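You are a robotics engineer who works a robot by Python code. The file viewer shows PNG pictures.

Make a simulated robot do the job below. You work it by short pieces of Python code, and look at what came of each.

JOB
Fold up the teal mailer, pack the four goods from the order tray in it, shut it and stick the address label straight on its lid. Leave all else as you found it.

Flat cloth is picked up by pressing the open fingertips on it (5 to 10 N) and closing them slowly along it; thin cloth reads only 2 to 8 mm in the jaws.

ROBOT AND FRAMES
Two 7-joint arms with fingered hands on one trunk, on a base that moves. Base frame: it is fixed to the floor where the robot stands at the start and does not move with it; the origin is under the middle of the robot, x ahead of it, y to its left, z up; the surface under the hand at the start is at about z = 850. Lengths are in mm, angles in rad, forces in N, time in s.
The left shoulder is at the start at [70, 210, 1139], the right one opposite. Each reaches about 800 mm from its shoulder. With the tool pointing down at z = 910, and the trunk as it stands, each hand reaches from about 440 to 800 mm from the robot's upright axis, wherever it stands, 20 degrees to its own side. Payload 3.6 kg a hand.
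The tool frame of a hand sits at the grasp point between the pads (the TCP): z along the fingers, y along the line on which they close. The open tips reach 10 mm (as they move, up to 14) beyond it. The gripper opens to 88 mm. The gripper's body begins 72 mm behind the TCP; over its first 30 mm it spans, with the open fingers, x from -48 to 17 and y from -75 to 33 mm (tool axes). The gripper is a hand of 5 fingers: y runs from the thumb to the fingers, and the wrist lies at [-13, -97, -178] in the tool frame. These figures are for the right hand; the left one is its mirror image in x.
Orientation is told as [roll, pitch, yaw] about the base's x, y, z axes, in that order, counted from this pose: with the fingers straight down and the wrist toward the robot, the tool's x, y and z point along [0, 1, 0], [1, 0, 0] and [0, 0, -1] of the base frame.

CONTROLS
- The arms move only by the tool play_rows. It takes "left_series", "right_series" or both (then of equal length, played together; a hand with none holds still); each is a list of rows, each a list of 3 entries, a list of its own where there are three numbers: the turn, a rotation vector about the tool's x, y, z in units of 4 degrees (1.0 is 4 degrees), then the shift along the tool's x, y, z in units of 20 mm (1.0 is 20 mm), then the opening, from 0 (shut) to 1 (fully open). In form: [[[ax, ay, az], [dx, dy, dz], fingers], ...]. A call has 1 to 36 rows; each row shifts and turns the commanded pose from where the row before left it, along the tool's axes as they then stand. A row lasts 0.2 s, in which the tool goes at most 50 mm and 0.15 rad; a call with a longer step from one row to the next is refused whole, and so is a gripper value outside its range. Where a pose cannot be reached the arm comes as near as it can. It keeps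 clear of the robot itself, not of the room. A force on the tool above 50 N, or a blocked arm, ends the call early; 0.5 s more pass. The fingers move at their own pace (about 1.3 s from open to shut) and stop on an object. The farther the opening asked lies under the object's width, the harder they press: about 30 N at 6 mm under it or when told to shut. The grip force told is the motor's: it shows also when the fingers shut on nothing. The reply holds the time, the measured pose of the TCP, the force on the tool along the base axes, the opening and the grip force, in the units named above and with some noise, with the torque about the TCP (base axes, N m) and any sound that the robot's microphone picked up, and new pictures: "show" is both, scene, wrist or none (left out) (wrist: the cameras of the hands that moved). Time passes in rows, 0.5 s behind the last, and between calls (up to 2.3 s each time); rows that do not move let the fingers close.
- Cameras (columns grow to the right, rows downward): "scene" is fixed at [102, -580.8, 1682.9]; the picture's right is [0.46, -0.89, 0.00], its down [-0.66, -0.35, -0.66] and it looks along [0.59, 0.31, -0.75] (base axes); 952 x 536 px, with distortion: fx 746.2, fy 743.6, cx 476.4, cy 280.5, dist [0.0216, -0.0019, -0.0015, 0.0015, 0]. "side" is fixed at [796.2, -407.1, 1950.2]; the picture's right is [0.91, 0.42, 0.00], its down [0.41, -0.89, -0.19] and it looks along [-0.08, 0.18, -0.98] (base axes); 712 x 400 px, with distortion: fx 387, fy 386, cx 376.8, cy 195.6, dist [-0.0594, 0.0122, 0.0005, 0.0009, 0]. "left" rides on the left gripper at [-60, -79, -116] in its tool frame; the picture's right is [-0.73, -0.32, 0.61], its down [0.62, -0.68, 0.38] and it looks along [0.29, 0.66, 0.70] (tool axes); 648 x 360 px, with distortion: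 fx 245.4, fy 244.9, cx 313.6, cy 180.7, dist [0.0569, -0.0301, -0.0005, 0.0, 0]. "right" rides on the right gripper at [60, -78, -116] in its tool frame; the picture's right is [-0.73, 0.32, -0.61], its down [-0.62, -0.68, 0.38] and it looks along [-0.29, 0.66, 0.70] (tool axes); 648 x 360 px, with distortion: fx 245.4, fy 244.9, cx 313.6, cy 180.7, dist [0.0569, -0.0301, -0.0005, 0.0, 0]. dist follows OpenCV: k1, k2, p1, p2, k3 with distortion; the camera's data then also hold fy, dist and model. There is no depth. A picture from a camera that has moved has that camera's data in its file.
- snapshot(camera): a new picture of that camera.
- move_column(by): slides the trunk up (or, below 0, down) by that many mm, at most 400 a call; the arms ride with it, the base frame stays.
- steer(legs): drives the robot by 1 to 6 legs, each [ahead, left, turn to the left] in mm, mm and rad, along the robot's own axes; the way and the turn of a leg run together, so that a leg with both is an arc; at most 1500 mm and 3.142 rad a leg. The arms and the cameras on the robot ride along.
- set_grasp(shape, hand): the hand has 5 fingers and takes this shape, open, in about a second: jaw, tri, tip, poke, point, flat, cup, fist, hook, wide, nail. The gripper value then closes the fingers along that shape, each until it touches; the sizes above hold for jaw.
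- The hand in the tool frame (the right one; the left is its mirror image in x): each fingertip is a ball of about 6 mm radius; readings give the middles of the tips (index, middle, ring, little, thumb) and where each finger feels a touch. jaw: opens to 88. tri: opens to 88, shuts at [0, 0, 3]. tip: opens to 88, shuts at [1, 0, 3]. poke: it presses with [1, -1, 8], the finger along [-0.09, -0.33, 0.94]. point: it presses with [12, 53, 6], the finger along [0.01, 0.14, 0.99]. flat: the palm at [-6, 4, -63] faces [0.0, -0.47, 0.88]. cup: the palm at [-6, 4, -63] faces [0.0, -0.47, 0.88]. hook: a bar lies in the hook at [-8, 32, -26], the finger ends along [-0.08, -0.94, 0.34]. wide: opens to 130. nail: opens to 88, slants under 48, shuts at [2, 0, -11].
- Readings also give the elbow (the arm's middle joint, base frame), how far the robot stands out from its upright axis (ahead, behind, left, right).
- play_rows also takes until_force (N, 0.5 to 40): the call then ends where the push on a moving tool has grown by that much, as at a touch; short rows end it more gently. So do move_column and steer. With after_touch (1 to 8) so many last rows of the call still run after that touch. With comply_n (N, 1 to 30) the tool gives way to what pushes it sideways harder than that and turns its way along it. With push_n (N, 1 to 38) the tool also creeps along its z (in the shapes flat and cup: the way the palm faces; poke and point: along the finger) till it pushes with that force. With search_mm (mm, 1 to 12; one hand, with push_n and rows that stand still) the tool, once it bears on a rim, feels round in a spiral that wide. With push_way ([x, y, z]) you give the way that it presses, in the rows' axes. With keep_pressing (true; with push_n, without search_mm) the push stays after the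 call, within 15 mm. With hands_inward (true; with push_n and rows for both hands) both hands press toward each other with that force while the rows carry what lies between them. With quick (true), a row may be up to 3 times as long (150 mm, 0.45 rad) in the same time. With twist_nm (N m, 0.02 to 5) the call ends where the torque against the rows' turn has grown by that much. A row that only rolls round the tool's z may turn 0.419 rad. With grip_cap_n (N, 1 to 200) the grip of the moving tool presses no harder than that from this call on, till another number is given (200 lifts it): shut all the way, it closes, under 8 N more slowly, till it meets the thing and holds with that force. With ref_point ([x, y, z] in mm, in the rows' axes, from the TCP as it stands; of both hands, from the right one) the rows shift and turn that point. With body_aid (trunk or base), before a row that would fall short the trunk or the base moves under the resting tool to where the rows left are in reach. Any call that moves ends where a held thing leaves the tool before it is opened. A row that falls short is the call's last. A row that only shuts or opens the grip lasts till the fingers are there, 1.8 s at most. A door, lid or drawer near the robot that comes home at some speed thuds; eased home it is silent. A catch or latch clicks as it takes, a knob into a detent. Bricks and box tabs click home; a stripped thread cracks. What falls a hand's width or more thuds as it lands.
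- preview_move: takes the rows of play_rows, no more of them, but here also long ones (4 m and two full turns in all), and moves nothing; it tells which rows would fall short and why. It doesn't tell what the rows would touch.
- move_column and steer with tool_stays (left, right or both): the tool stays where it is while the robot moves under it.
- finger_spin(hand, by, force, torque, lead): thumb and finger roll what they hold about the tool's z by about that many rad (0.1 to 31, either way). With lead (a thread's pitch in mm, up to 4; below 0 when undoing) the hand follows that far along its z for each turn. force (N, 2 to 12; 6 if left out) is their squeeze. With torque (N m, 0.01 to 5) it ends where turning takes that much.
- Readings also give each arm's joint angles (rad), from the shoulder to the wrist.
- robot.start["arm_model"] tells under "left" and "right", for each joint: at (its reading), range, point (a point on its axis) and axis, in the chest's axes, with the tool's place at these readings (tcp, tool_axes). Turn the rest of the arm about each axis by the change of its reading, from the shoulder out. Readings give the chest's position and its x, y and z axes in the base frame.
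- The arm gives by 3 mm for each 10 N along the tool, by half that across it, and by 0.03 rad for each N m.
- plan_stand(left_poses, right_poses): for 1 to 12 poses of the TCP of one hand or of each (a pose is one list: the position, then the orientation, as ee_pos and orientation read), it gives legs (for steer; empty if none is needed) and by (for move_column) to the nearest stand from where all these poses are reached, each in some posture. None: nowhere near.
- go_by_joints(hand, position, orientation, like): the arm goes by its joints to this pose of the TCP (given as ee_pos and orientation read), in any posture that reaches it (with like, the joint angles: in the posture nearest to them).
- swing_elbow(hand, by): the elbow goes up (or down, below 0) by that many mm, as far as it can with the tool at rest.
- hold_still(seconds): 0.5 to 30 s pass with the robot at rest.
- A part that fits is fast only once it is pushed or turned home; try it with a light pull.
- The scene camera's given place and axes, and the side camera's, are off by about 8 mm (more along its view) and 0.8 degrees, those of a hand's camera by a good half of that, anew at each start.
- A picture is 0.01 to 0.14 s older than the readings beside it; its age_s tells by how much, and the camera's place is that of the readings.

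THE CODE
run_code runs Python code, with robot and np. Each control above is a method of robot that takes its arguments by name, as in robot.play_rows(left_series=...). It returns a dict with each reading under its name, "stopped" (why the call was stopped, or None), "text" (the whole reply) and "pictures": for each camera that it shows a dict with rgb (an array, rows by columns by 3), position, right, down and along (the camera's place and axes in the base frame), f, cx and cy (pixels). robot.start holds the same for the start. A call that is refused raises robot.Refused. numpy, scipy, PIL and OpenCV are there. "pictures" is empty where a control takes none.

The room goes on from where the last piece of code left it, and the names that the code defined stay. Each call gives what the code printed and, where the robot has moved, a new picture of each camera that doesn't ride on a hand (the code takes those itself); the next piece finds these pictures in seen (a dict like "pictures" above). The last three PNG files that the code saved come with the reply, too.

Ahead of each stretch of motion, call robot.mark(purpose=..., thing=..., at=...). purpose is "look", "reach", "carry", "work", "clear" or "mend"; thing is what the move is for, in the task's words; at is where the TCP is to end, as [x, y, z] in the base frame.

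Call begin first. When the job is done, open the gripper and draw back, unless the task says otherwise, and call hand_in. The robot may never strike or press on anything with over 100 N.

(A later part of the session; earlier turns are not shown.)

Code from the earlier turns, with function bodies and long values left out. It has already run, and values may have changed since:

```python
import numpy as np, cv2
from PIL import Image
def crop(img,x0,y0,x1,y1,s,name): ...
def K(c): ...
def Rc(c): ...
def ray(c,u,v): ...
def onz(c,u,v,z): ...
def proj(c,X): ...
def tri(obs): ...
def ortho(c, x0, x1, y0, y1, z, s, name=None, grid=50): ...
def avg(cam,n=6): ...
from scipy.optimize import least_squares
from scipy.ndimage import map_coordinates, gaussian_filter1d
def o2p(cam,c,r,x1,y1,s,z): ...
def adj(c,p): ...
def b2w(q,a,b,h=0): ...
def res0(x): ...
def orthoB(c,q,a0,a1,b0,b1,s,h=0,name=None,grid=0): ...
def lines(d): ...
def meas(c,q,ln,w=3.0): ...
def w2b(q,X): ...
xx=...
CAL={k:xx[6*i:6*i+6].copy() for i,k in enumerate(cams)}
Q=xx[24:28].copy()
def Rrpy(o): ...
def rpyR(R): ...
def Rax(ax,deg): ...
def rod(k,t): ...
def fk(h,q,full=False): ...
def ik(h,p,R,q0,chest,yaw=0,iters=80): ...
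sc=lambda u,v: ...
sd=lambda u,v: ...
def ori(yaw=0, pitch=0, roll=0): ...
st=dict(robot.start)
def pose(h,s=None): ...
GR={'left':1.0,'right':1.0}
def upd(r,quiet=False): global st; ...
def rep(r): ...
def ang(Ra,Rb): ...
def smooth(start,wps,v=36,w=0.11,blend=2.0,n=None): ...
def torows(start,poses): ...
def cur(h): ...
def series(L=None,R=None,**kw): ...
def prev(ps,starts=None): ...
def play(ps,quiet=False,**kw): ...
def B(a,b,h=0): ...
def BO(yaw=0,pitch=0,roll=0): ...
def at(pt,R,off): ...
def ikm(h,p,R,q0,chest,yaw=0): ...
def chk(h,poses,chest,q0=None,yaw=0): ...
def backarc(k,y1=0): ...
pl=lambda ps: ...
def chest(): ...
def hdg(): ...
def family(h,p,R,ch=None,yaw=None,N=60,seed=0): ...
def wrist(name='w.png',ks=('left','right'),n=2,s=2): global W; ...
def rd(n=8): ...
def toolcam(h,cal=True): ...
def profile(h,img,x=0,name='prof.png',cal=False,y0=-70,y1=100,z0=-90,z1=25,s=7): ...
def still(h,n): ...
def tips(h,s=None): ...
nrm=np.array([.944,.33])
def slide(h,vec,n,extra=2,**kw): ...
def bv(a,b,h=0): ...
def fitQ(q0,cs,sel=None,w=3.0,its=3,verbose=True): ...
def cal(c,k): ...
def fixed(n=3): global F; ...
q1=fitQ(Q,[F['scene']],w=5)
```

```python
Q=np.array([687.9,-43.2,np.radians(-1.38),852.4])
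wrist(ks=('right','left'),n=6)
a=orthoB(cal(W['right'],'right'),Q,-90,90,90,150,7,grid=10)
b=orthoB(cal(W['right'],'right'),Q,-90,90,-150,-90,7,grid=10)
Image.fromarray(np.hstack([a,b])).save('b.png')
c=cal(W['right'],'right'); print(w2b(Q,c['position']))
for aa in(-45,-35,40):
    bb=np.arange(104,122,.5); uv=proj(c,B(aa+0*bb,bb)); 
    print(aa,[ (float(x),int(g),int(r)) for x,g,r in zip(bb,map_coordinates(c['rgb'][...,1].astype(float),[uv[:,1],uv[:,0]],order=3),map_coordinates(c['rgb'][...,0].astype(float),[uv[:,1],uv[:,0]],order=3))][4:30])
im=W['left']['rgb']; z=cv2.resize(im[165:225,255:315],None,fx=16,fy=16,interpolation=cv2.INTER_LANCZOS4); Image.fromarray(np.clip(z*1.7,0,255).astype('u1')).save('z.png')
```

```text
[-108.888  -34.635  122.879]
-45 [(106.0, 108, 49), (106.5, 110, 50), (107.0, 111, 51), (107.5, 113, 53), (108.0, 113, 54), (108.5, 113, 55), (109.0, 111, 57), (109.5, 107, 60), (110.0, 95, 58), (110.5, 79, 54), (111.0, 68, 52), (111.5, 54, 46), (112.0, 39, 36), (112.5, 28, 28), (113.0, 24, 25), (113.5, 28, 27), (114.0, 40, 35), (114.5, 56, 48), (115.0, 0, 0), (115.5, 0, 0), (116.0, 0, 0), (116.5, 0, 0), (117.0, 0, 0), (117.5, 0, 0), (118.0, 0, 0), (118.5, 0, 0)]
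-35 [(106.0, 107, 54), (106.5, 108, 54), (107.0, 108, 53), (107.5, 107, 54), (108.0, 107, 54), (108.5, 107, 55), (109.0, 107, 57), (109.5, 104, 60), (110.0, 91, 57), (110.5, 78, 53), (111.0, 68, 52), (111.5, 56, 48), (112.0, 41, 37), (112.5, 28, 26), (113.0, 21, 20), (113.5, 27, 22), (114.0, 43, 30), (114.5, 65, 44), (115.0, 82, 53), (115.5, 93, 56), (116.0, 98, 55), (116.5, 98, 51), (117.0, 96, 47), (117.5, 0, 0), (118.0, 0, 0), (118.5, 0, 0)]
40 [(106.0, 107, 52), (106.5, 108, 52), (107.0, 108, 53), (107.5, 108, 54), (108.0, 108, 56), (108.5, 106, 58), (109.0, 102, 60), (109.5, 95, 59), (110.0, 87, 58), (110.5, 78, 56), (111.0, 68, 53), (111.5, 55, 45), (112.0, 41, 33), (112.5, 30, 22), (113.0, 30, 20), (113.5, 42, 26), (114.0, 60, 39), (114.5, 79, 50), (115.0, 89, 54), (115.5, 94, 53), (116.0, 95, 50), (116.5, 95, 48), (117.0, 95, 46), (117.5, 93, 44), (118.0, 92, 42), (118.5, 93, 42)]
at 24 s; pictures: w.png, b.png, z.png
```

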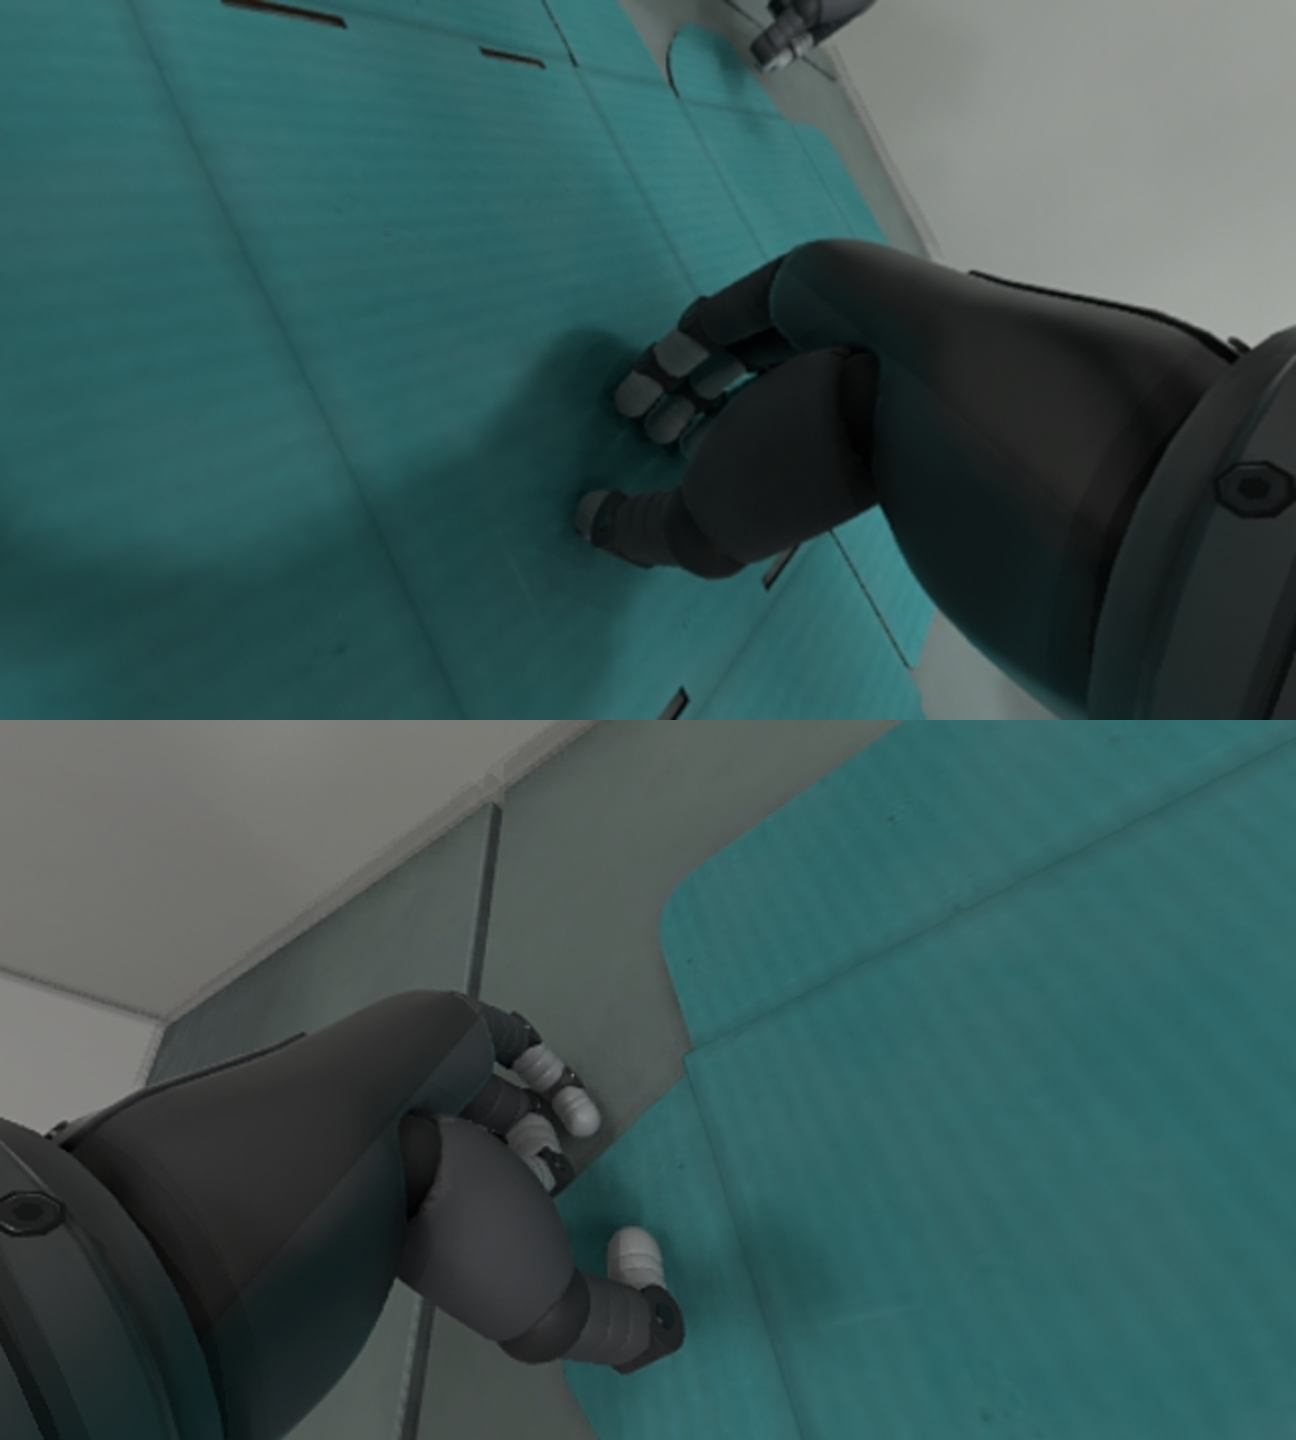

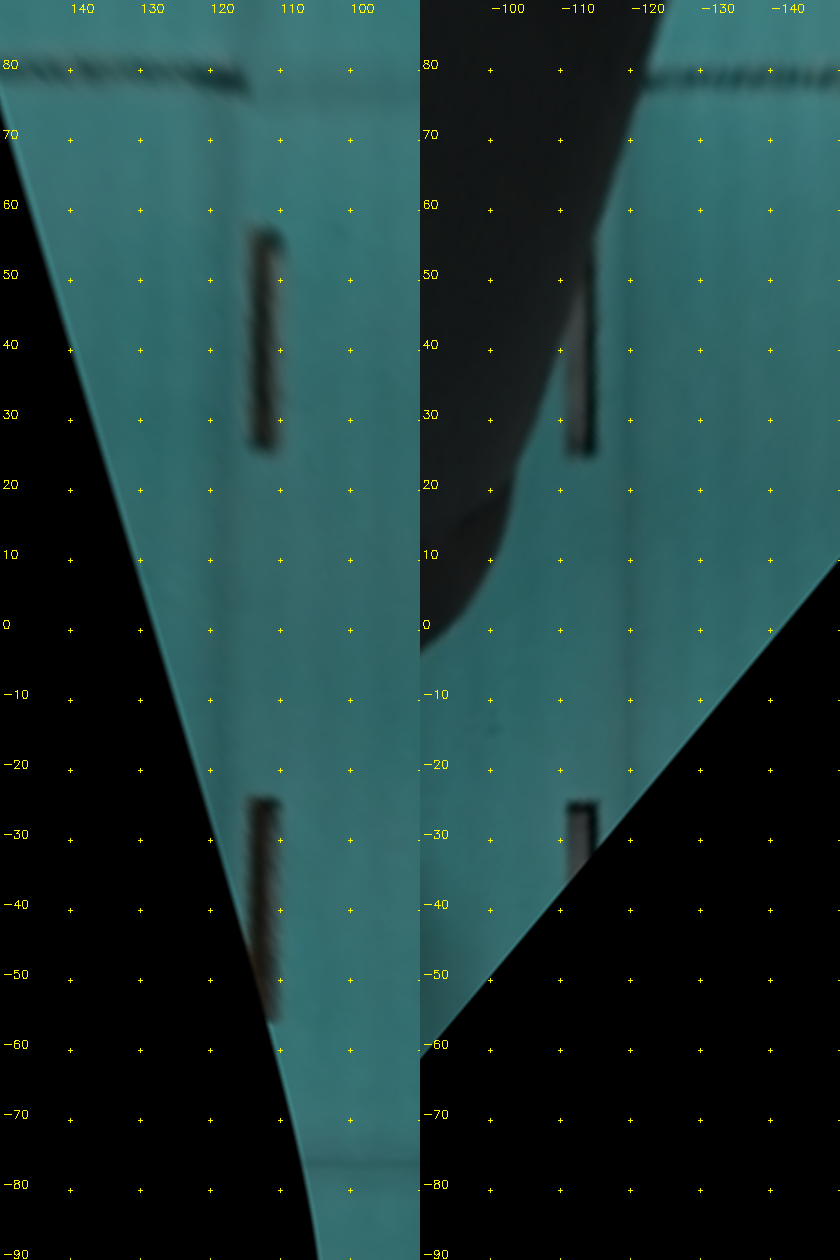

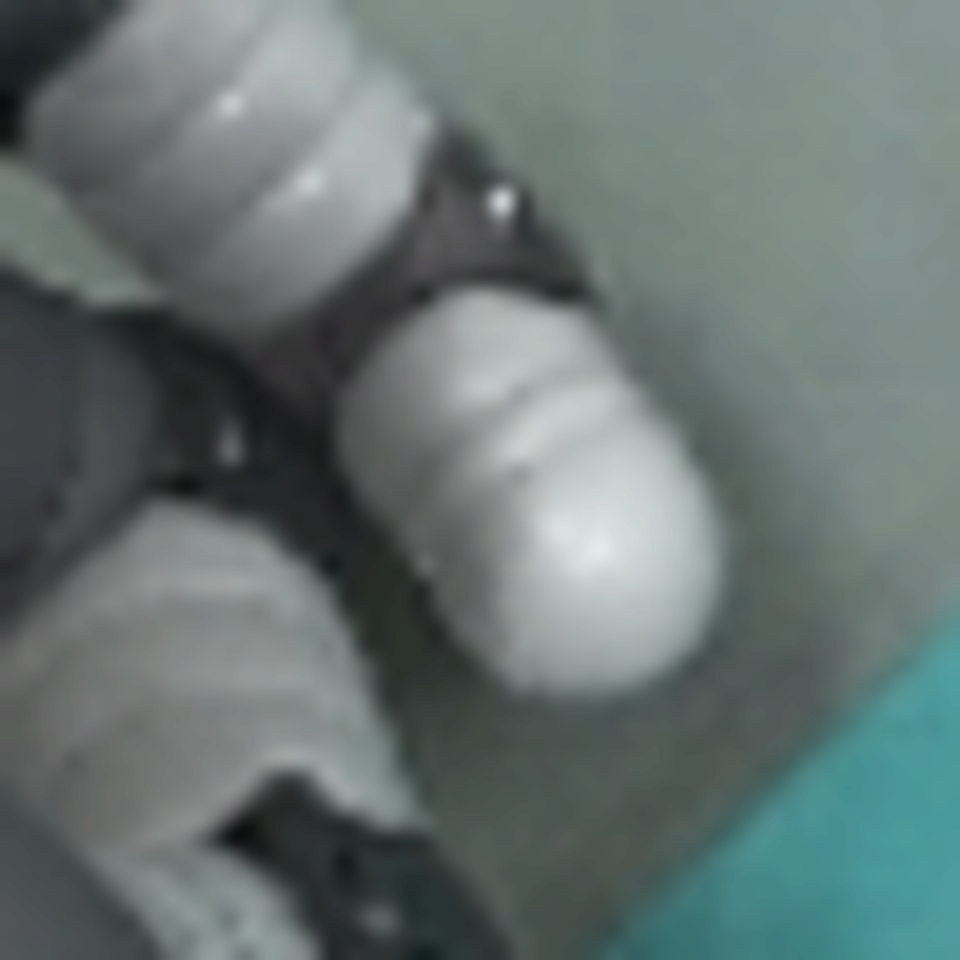

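```python
robot.mark(purpose='mend',thing='teal mailer',at=[975,86,862])
p,R=pose('left')
play({'left':smooth(cur('left'),[(p+bv(*(16*nrm),0),R,0.17)],n=5)})
print(st['left_fingertips'],tips('left'))
wrist(ks=('left',),n=3)
profile('left',W['left']['rgb'],-1)
crop(avg('scene',3)['rgb'],330,80,420,170,10,'s.png')
```

```text
t 25.1 stopped: None
  L [974.0, 85.8, 862.2] box [282.9 135.9   9.8] rpy [ 0.3  6.3 13.5] F [-0.1, 0.0, 0.5] w 13.2 g 0.0
  R [679.4, -89.7, 862.4] box [ -7.4 -46.7  10. ] rpy [ 0.1 -0.3 28.3] F [-0.4, 0.1, 11.5] w 25.8 g 0.0
   | right_still pressing with: 12
   | right_touch: [[8.3, 19.1, 10.2], -, -, -, [4.5, -19.4, 10.8]]
   | left joints allow a turn about the tool's z of: [0.698, -0.349]
[[-3.3, 9.5, -11.9], [6.7, -2.8, -40.8], [21.1, -6.1, -47.1], [30.6, -6.5, -52.9], [-3.5, -10.6, -13.0]] [[294.2 135.4  20.6]
 [282.9 142.6  50.7]
 [276.7 155.8  57.4]
 [274.5 165.   63.2]
 [275.  130.1  23.9]]
at 25 s; pictures: scene, side, w.png, prof.png, s.png
```

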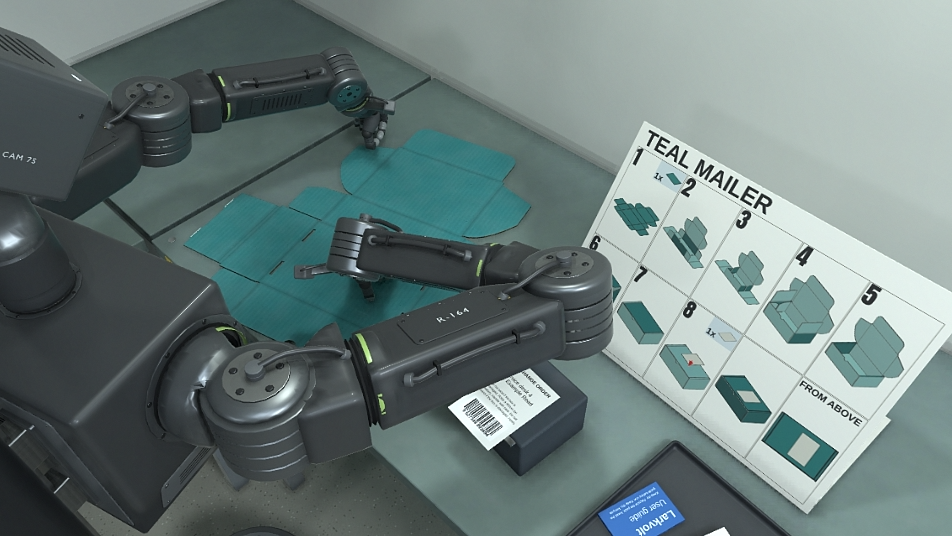

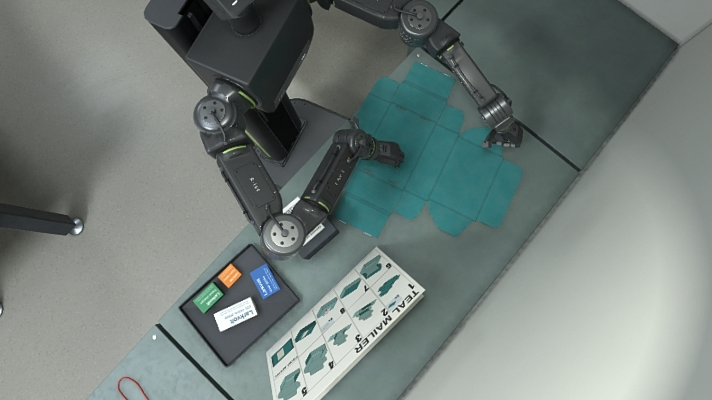

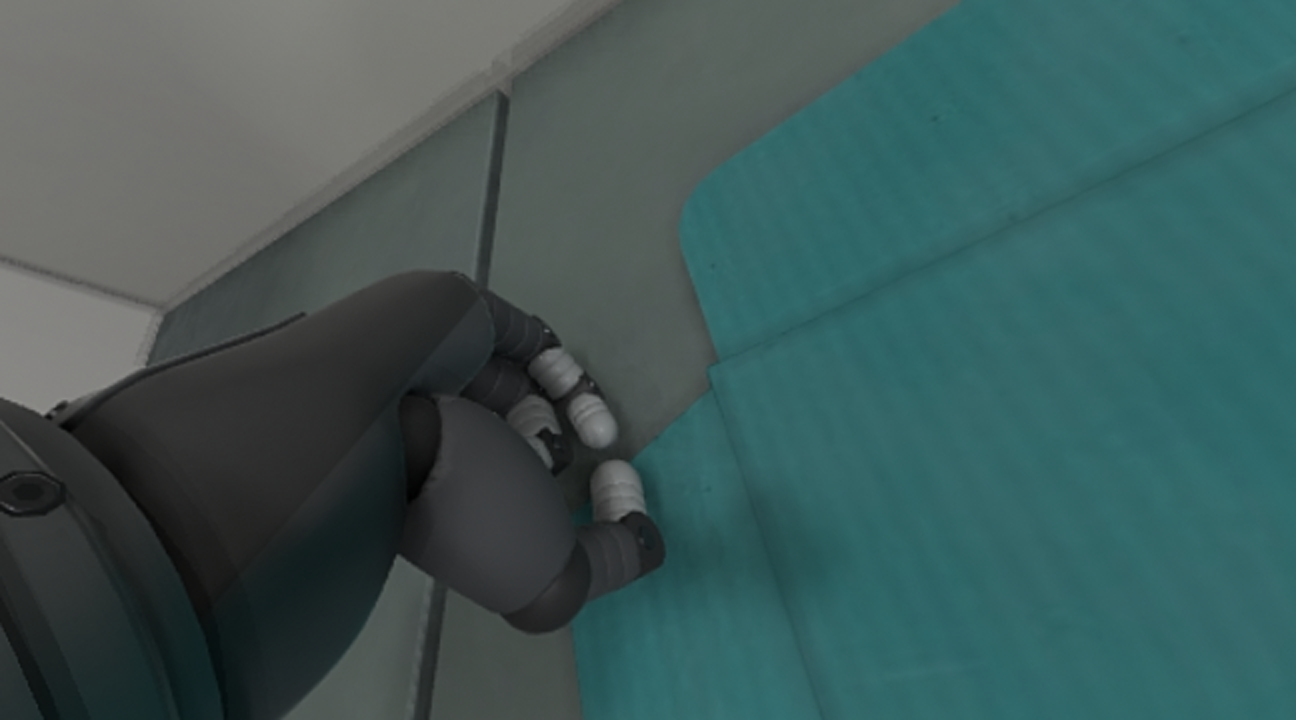

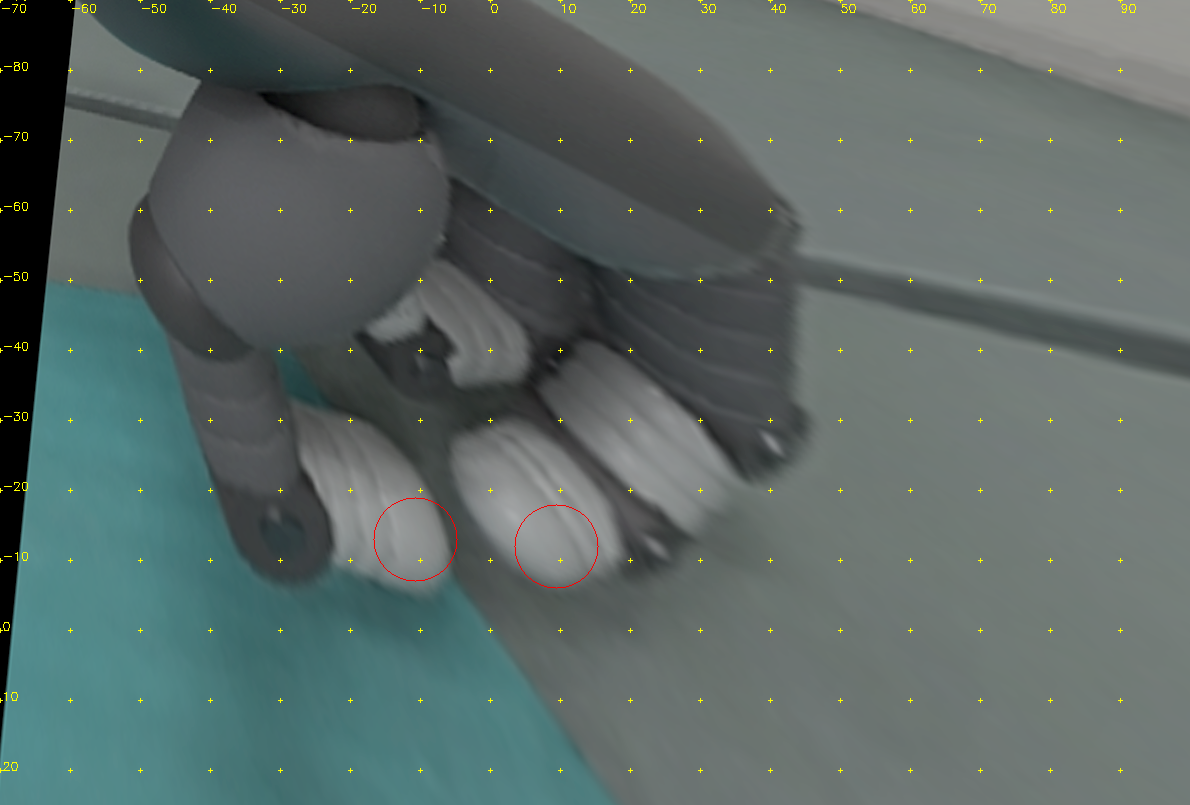

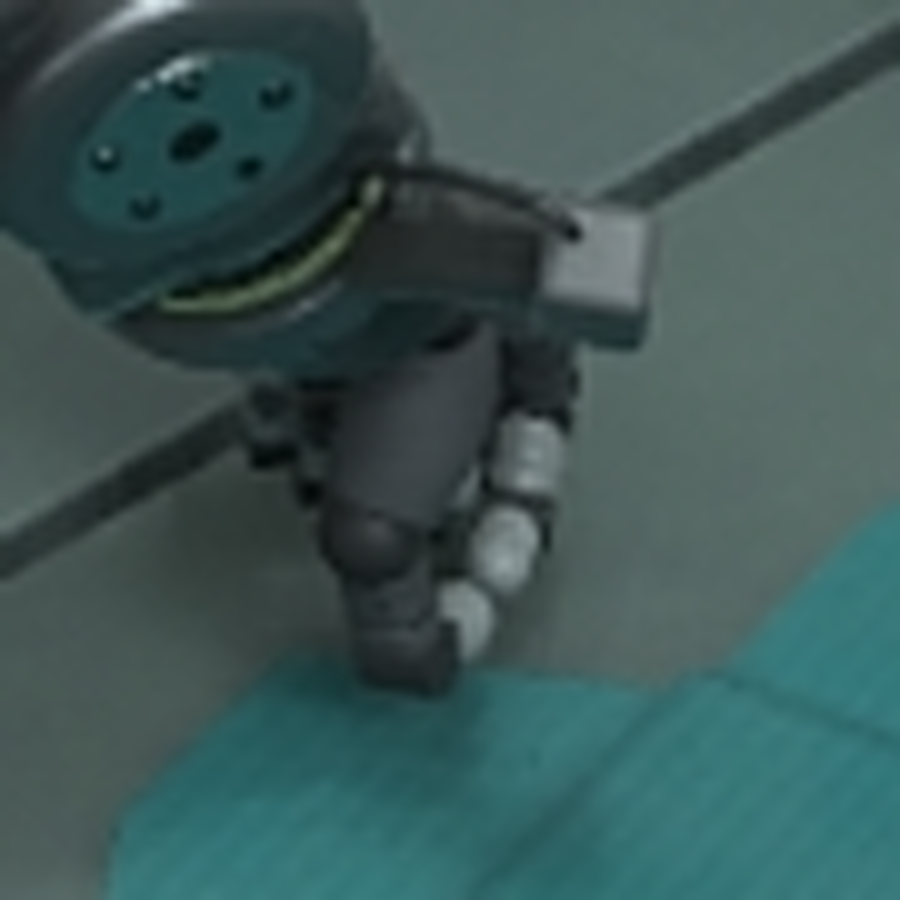

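```python
print(st['left_joint angles'],st['chest position'])
IDX=[-3.3,9.5,-11.9]
for pit in(-10,-13,-16,-20):
    R=BO(15,pit); e=np.array([278,152])
    print(pit); prev(series(L=[(at(B(*(e+11*nrm),5),R,IDX),R,0.17)]))
```

```text
[1.485, 0.143, -1.784, 0.63, 1.29, -0.991, 0.874] [252.8, -40.7, 1137.9]
-10
preview: every row is in reach
left fingertips at the last pose, as now bent (base frame): [[978.0, 106.0, 858.0], [969.0, 114.0, 889.0], [964.0, 127.0, 895.0], [962.0, 137.0, 901.0], [959.0, 101.0, 863.0]]
-13
preview: every row is in reach
left fingertips at the last pose, as now bent (base frame): [[978.0, 106.0, 858.0], [971.0, 115.0, 889.0], [966.0, 128.0, 896.0], [964.0, 138.0, 902.0], [959.0, 102.0, 864.0]]
-16
preview: every row is in reach
left fingertips at the last pose, as now bent (base frame): [[978.0, 106.0, 858.0], [972.0, 115.0, 889.0], [968.0, 128.0, 896.0], [966.0, 138.0, 902.0], [960.0, 102.0, 865.0]]
-20
preview: left hand would fall short: row 3, 4 (row 3: the arm is stretched; short by 4.0 mm and 0.035 rad; no clear posture reaches the last pose from here; it does with the base 100.0 mm ahead and 0.0 to the left; it does with the tool turned by [0.122, -0.506, 0.0] rad about the base axes; with body_aid the robot looks for a place from which the rows are in reach)
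left fingertips at the last pose, as now bent (base frame): [[978.0, 106.0, 858.0], [975.0, 115.0, 890.0], [970.0, 129.0, 896.0], [969.0, 139.0, 902.0], [960.0, 102.0, 866.0]]
at 25 s; pictures: scene, side
```

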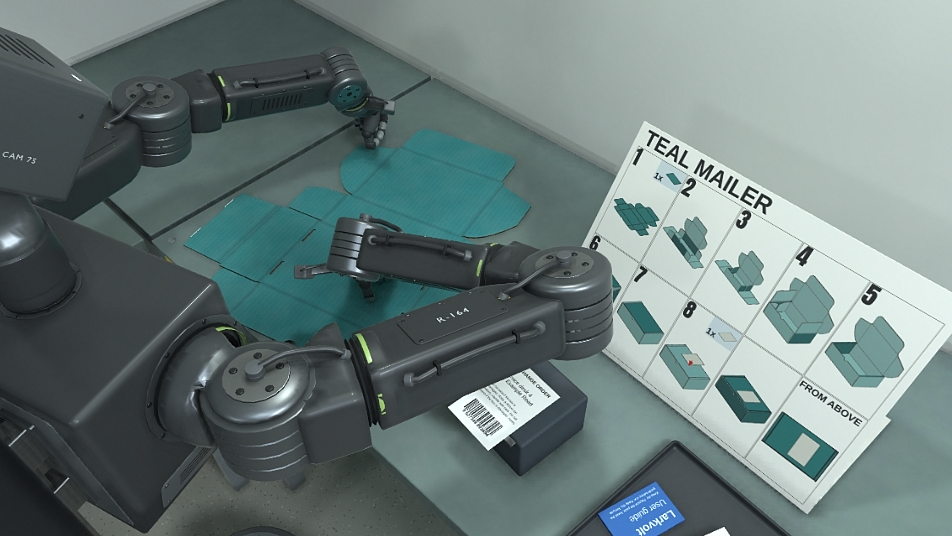

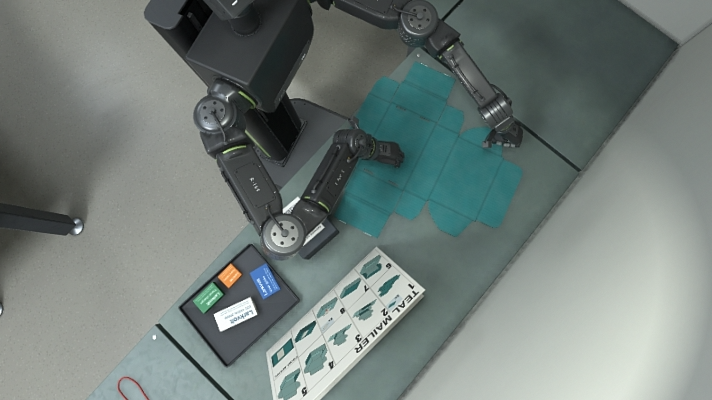

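```python
upd(robot.play_rows(right_series=still('right',4),push_n=24,keep_pressing=True),True)
RLn=BO(15,-15); e0=np.array([281.,145])
robot.mark(purpose='reach',thing='teal mailer',at=at(B(*(e0+11*nrm),5),RLn,IDX).tolist())
play(series(L=[(at(B(*(e0+11*nrm),7.5),RLn,IDX),RLn,0.17)],v=8,w=0.06))
print(tips('left')[[0,4]],st['left_fingertips'][0])
upd(robot.play_rows(left_series=still('left',6),push_n=2.5))
print(tips('left')[[0,4]],st['left_fingertips'][0],st['left_joint angles'])
```

```text
t 27.9 stopped: None
  L [969.1, 93.4, 854.5] box [277.8 143.3   2.1] rpy [ 0.  12.  13.6] F [-0.7, -0.7, 0.5] w 13.9 g 0.1
  R [680.4, -90.1, 862.3] box [ -6.4 -47.1   9.9] rpy [ 0.  -0.3 28.4] F [1.2, 0.9, 23.3] w 26.6 g 0.1
   | left hand out of reach, approached as far as the arm can: row 4 (row 4: the arm is stretched; short by 3.0 mm and 0.035 rad)
   | right_still pressing with: 24
   | right_touch: [[7.9, 19.3, 9.3], [-7.1, 16.8, 9.5], -, -, [4.3, -21.0, 9.5]]
   | left joints allow a turn about the tool's z of: [0.349, 0.0]
[[292.3 145.2   9. ]
 [267.5 138.3  17. ]] [-1.9, 12.7, -9.8]
t 29.8 stopped: None
  L [970.0, 93.3, 848.7] box [278.7 143.3  -3.7] rpy [ 0.  12.  13.5] F [-0.1, -0.1, 1.0] w 13.9 g 0.2
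  R [680.0, -89.4, 862.8] box [ -6.8 -46.4  10.4] rpy [ 0.  -0.4 28.4] F [1.3, 3.5, 23.0] w 27.9 g 0.1
   | left_mean force: [0.12, 0.01, 0.05]
   | right_mean force: [1.27, 2.68, 22.9]
   | right_still pressing with: 24
   | right_touch: [[8.1, 21.2, 10.2], [-7.2, 18.1, 10.3], -, -, [3.2, -20.8, 9.7]]
   | left joints allow a turn about the tool's z of: [0.349, 0.0]
[[293.2 145.1   3.2]
 [268.4 138.2  11.2]] [-1.9, 12.7, -9.8] [1.431, 0.017, -1.698, 0.311, 1.4, -1.028, 0.62]
at 30 s; pictures: scene, side
```

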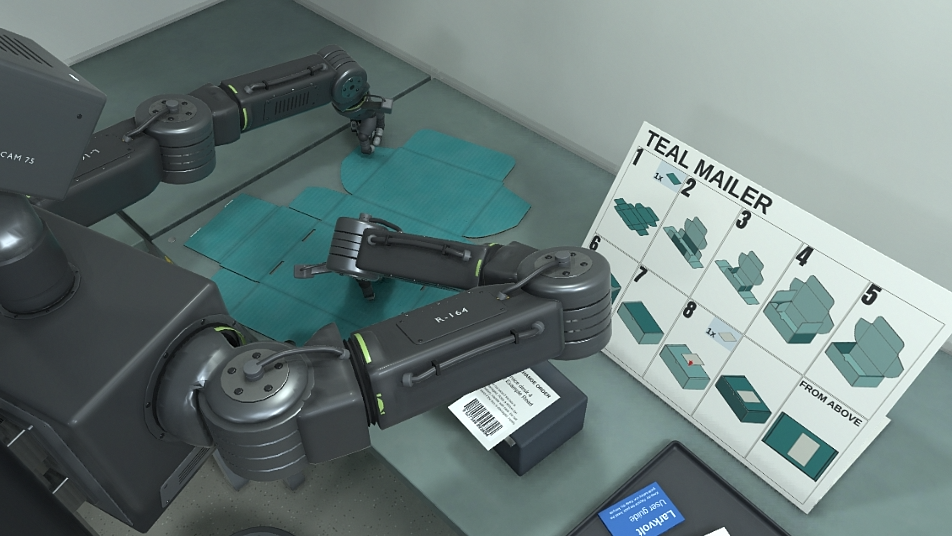

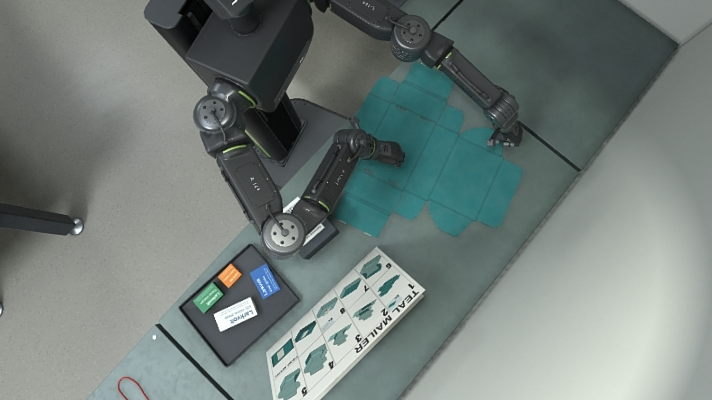

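```python
robot.mark(purpose='work',thing='teal mailer',at=[961,91,848])
IDX=np.array(st['left_fingertips'][0]); p,R=pose('left'); tip=p+R@IDX
RLn=BO(15,-14.5)
ps=[cur('left')]*2+smooth(cur('left'),[(at(tip+bv(*(-10*nrm)),RLn,IDX),RLn,0.17)],n=8)
ps+=[ps[-1]]*3
play({'left':ps},push_n=2)
print(tips('left')[[0,4]],st['left_fingertips'][0],st['left_joint angles'])
wrist(ks=('left',),n=3)
crop(W['left']['rgb'],240,160,380,300,7,'z.png')
```

```text
t 33.0 stopped: None
  L [962.9, 92.2, 851.6] box [271.7 142.   -0.8] rpy [ 0.  14.4 13.9] F [9.5, 1.9, -0.8] w 17.6 g 0.0
  R [680.4, -89.3, 863.0] box [ -6.4 -46.3  10.6] rpy [-0.1 -0.3 28.4] F [2.6, 2.4, 24.6] w 27.8 g 0.1
   | left_mean force: [8.4, 1.39, 0.51]
   | left_touch: [[-1.1, 12.7, -3.5], -, -, -, -]
   | right_mean force: [2.26, 2.9, 24.26]
   | right_still pressing with: 24
   | right_touch: [[7.2, 19.6, 10.5], -, -, -, [3.3, -24.1, 10.2]]
   | left joints allow a turn about the tool's z of: [0.524, 0.0]
[[289.  144.    3.7]
 [262.  137.1  14.5]] [-2.6, 15.6, -8.7] [1.443, 0.042, -1.686, 0.358, 1.405, -1.079, 0.635]
at 33 s; pictures: scene, side, w.png, z.png
```

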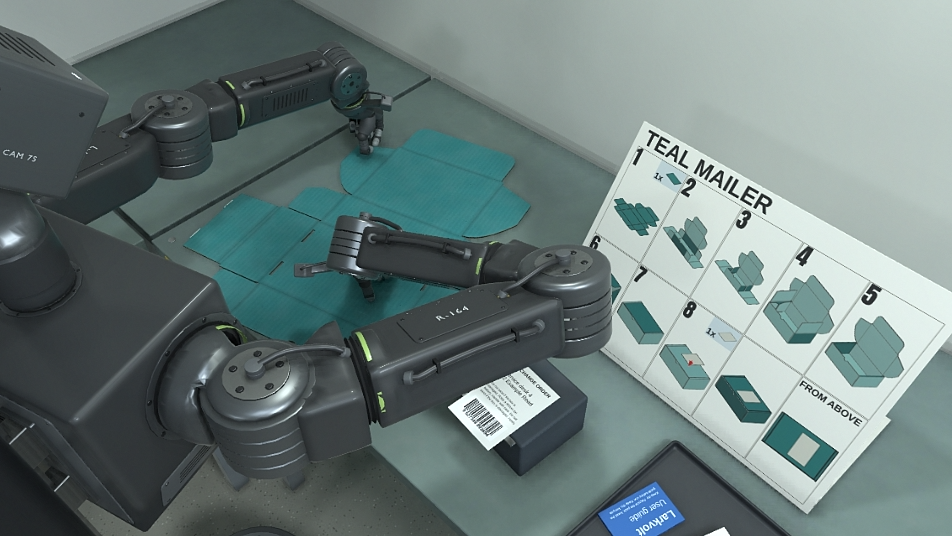

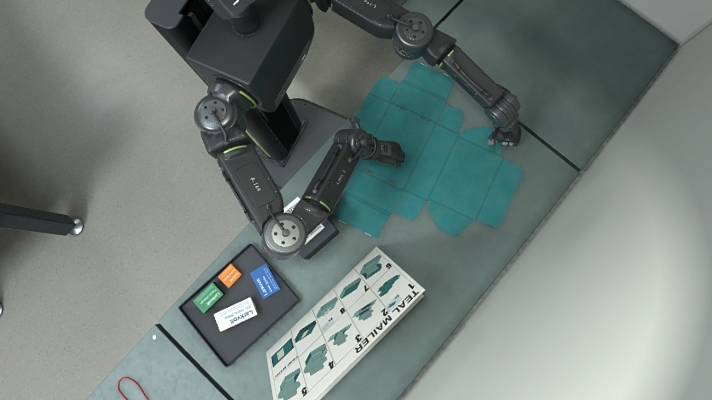

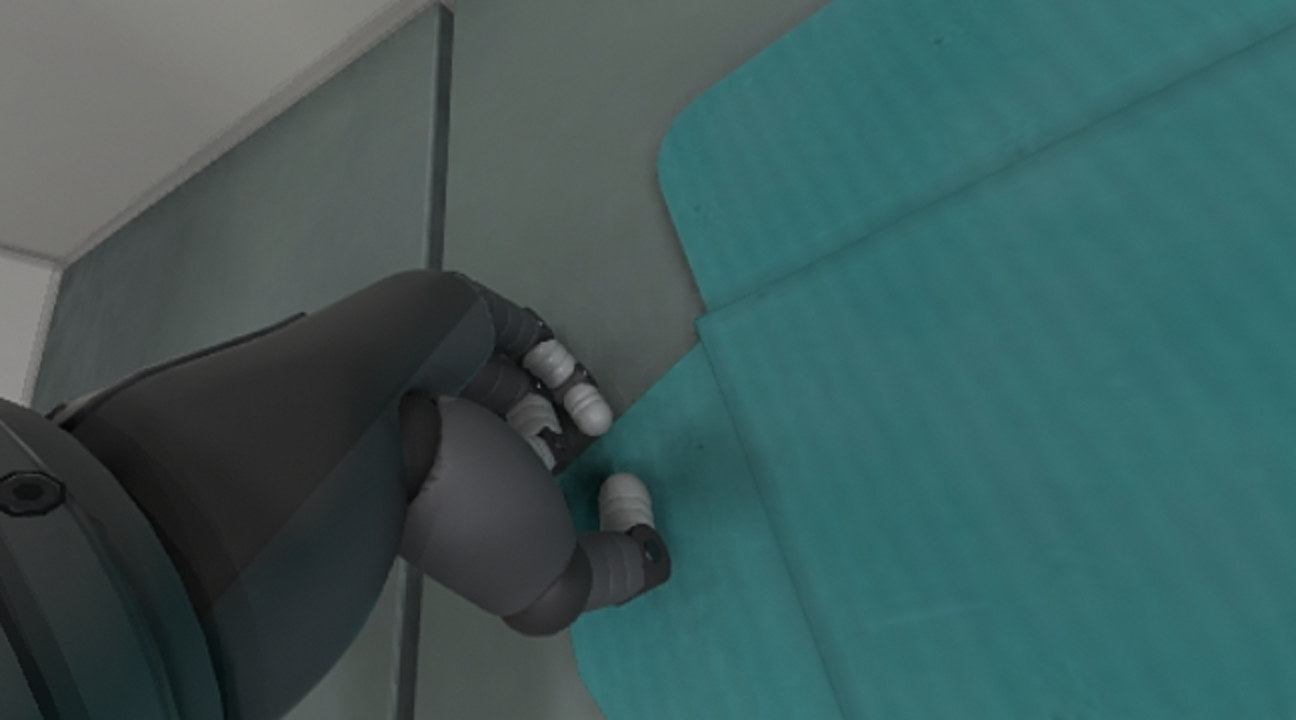

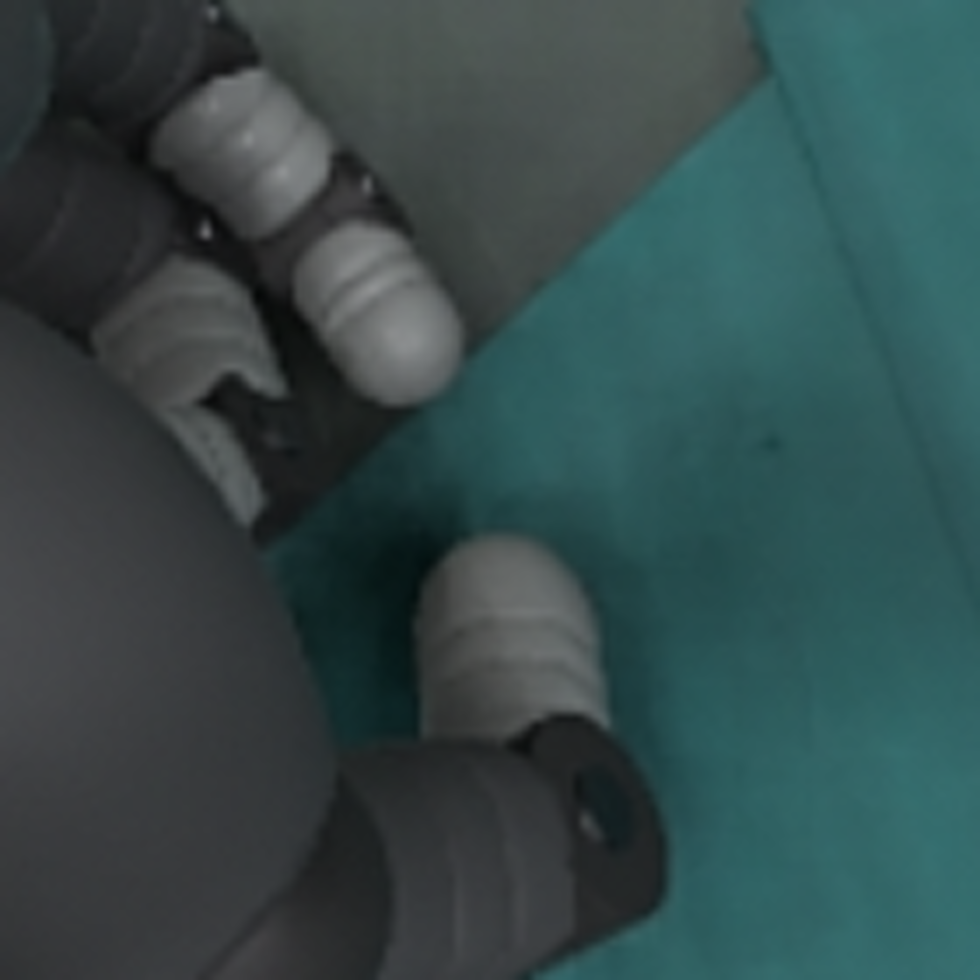

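```python
slide('left',bv(0,0,10),6,extra=3)
print(tips('left')[[0,4]],st['left_fingertips'][0])
wrist(ks=('left',),n=2)
crop(avg('scene',3)['rgb'],300,90,560,260,5,'s.png')
```

```text
t 35.5 stopped: None
  L [962.6, 94.2, 861.6] box [271.3 144.    9.2] rpy [-0.1 14.4 14. ] F [11.1, 5.3, 0.8] w 16.0 g 0.1
  R [680.1, -89.5, 862.7] box [ -6.7 -46.5  10.3] rpy [-0.1 -0.2 28.4] F [0.7, 1.0, 23.5] w 28.4 g 0.1
   | left_mean force: [10.83, 5.36, 0.45]
   | left_touch: [[-2.4, 10.5, -5.0], -, -, -, -]
   | right_mean force: [0.92, 0.64, 25.06]
   | right_still pressing with: 24
   | right_touch: [[10.1, 20.8, 9.8], [-6.5, 18.1, 10.5], -, -, [3.4, -24.1, 10.6]]
   | left joints allow a turn about the tool's z of: [0.524, 0.0]
[[287.2 145.6  15.6]
 [261.7 139.   24.5]] [-2.7, 13.7, -10.1]
at 35 s; pictures: scene, side, w.png, s.png
```

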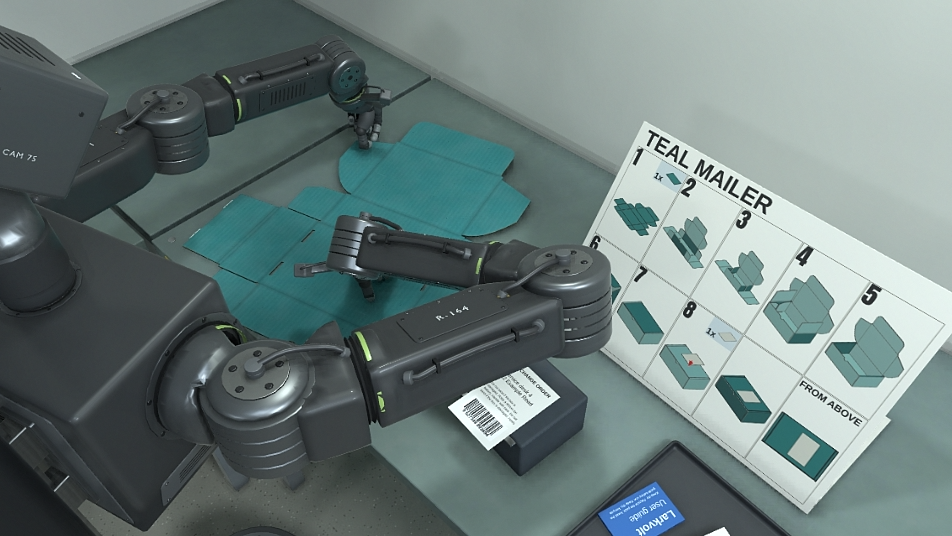

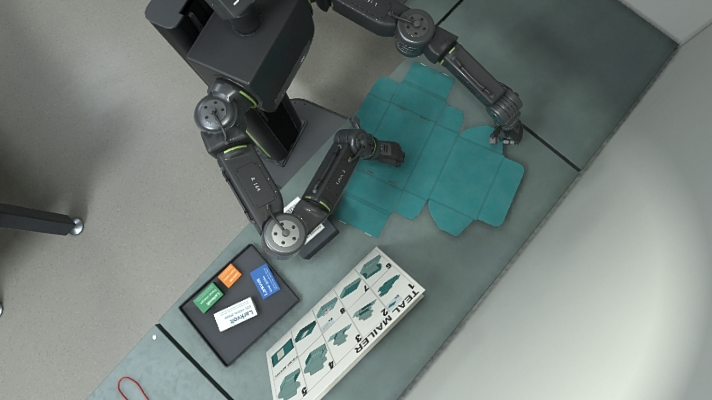

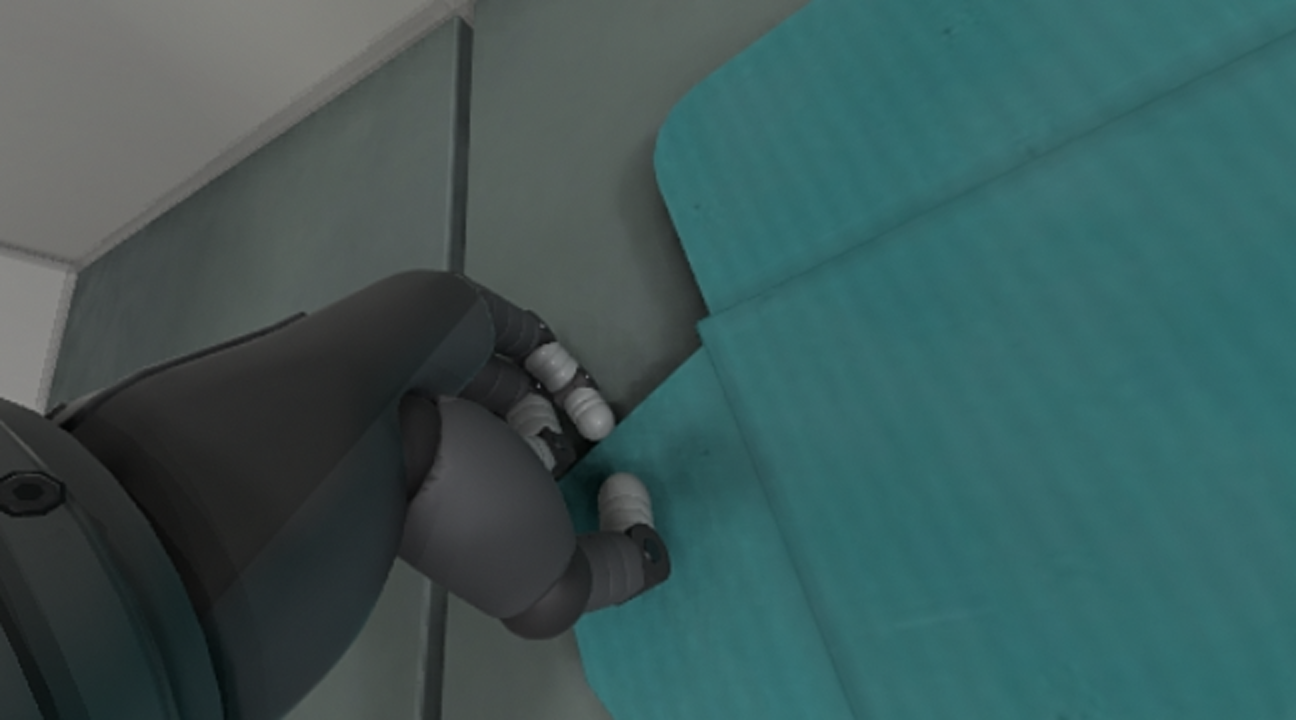

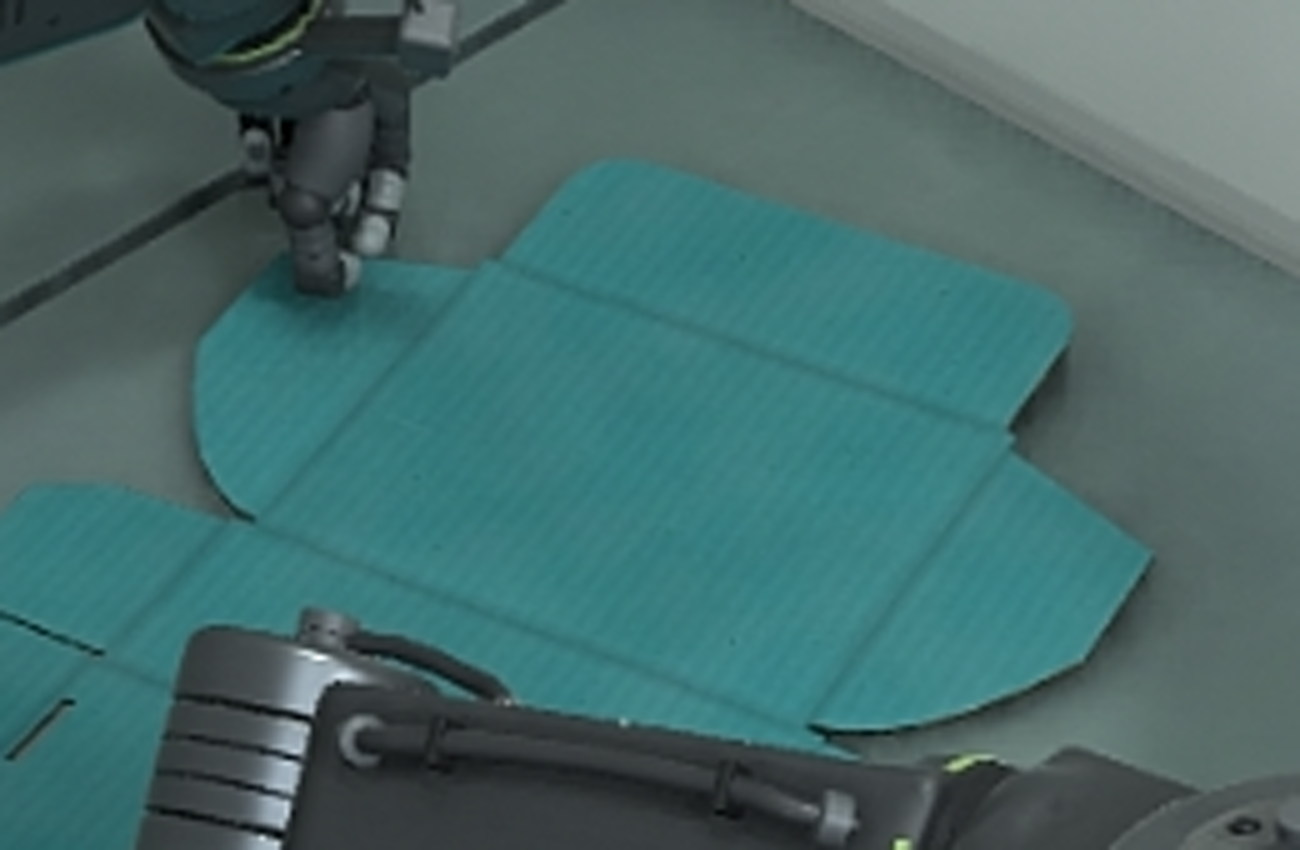

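```python
IDX=np.array(st['left_fingertips'][0]); p,R=pose('left'); CT=IDX+[0,-3.2,5.1]
c0=w2b(Q,p+R@CT); print(c0)
ps=[]
for i in range(1,13):
    f=min(i,10)/10; h=c0[2]+26*f
    a=c0[0]+(np.sqrt(150**2-h**2)-np.sqrt(150**2-c0[2]**2))+0.8*min(i,2)/2
    Rn=BO(15.3,-14.4+4*f); ps.append((at(B(a,c0[1],h),Rn,CT),Rn,0.17))
ps+=[ps[-1]]*2
t=np.radians(14.4+6); play({'left':ps},push_n=4,push_way=[0,-np.cos(t),np.sin(t)])
print(tips('left')[[0,4]],st['left_fingertips'][0])
wrist(ks=('left',),n=2)
crop(avg('scene',3)['rgb'],300,70,560,260,5,'s.png')
```

```text
[283.033 144.413  11.427]
t 38.9 stopped: None
  L [960.1, 92.3, 889.7] box [268.9 142.   37.3] rpy [ 0.1 10.4 13.8] F [-0.6, 0.6, -0.1] w 15.2 g 0.0
  R [679.0, -91.1, 863.4] box [ -7.7 -48.1  11. ] rpy [ 0.   0.2 28.5] F [-0.4, -1.4, 24.3] w 27.3 g 0.0
   | left_mean force: [1.05, 0.47, -0.17]
   | right_mean force: [-0.44, -2.11, 23.42]
   | right_still pressing with: 24
   | right_touch: [[8.2, 20.7, 10.0], [-6.0, 18.2, 10.0], -, -, [4.1, -20.9, 10.1]]
   | left joints allow a turn about the tool's z of: [0.698, -0.349]
[[283.9 143.2  44.4]
 [258.2 136.8  51.8]] [-2.8, 13.3, -9.7]
at 39 s; pictures: scene, side, w.png, s.png
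```

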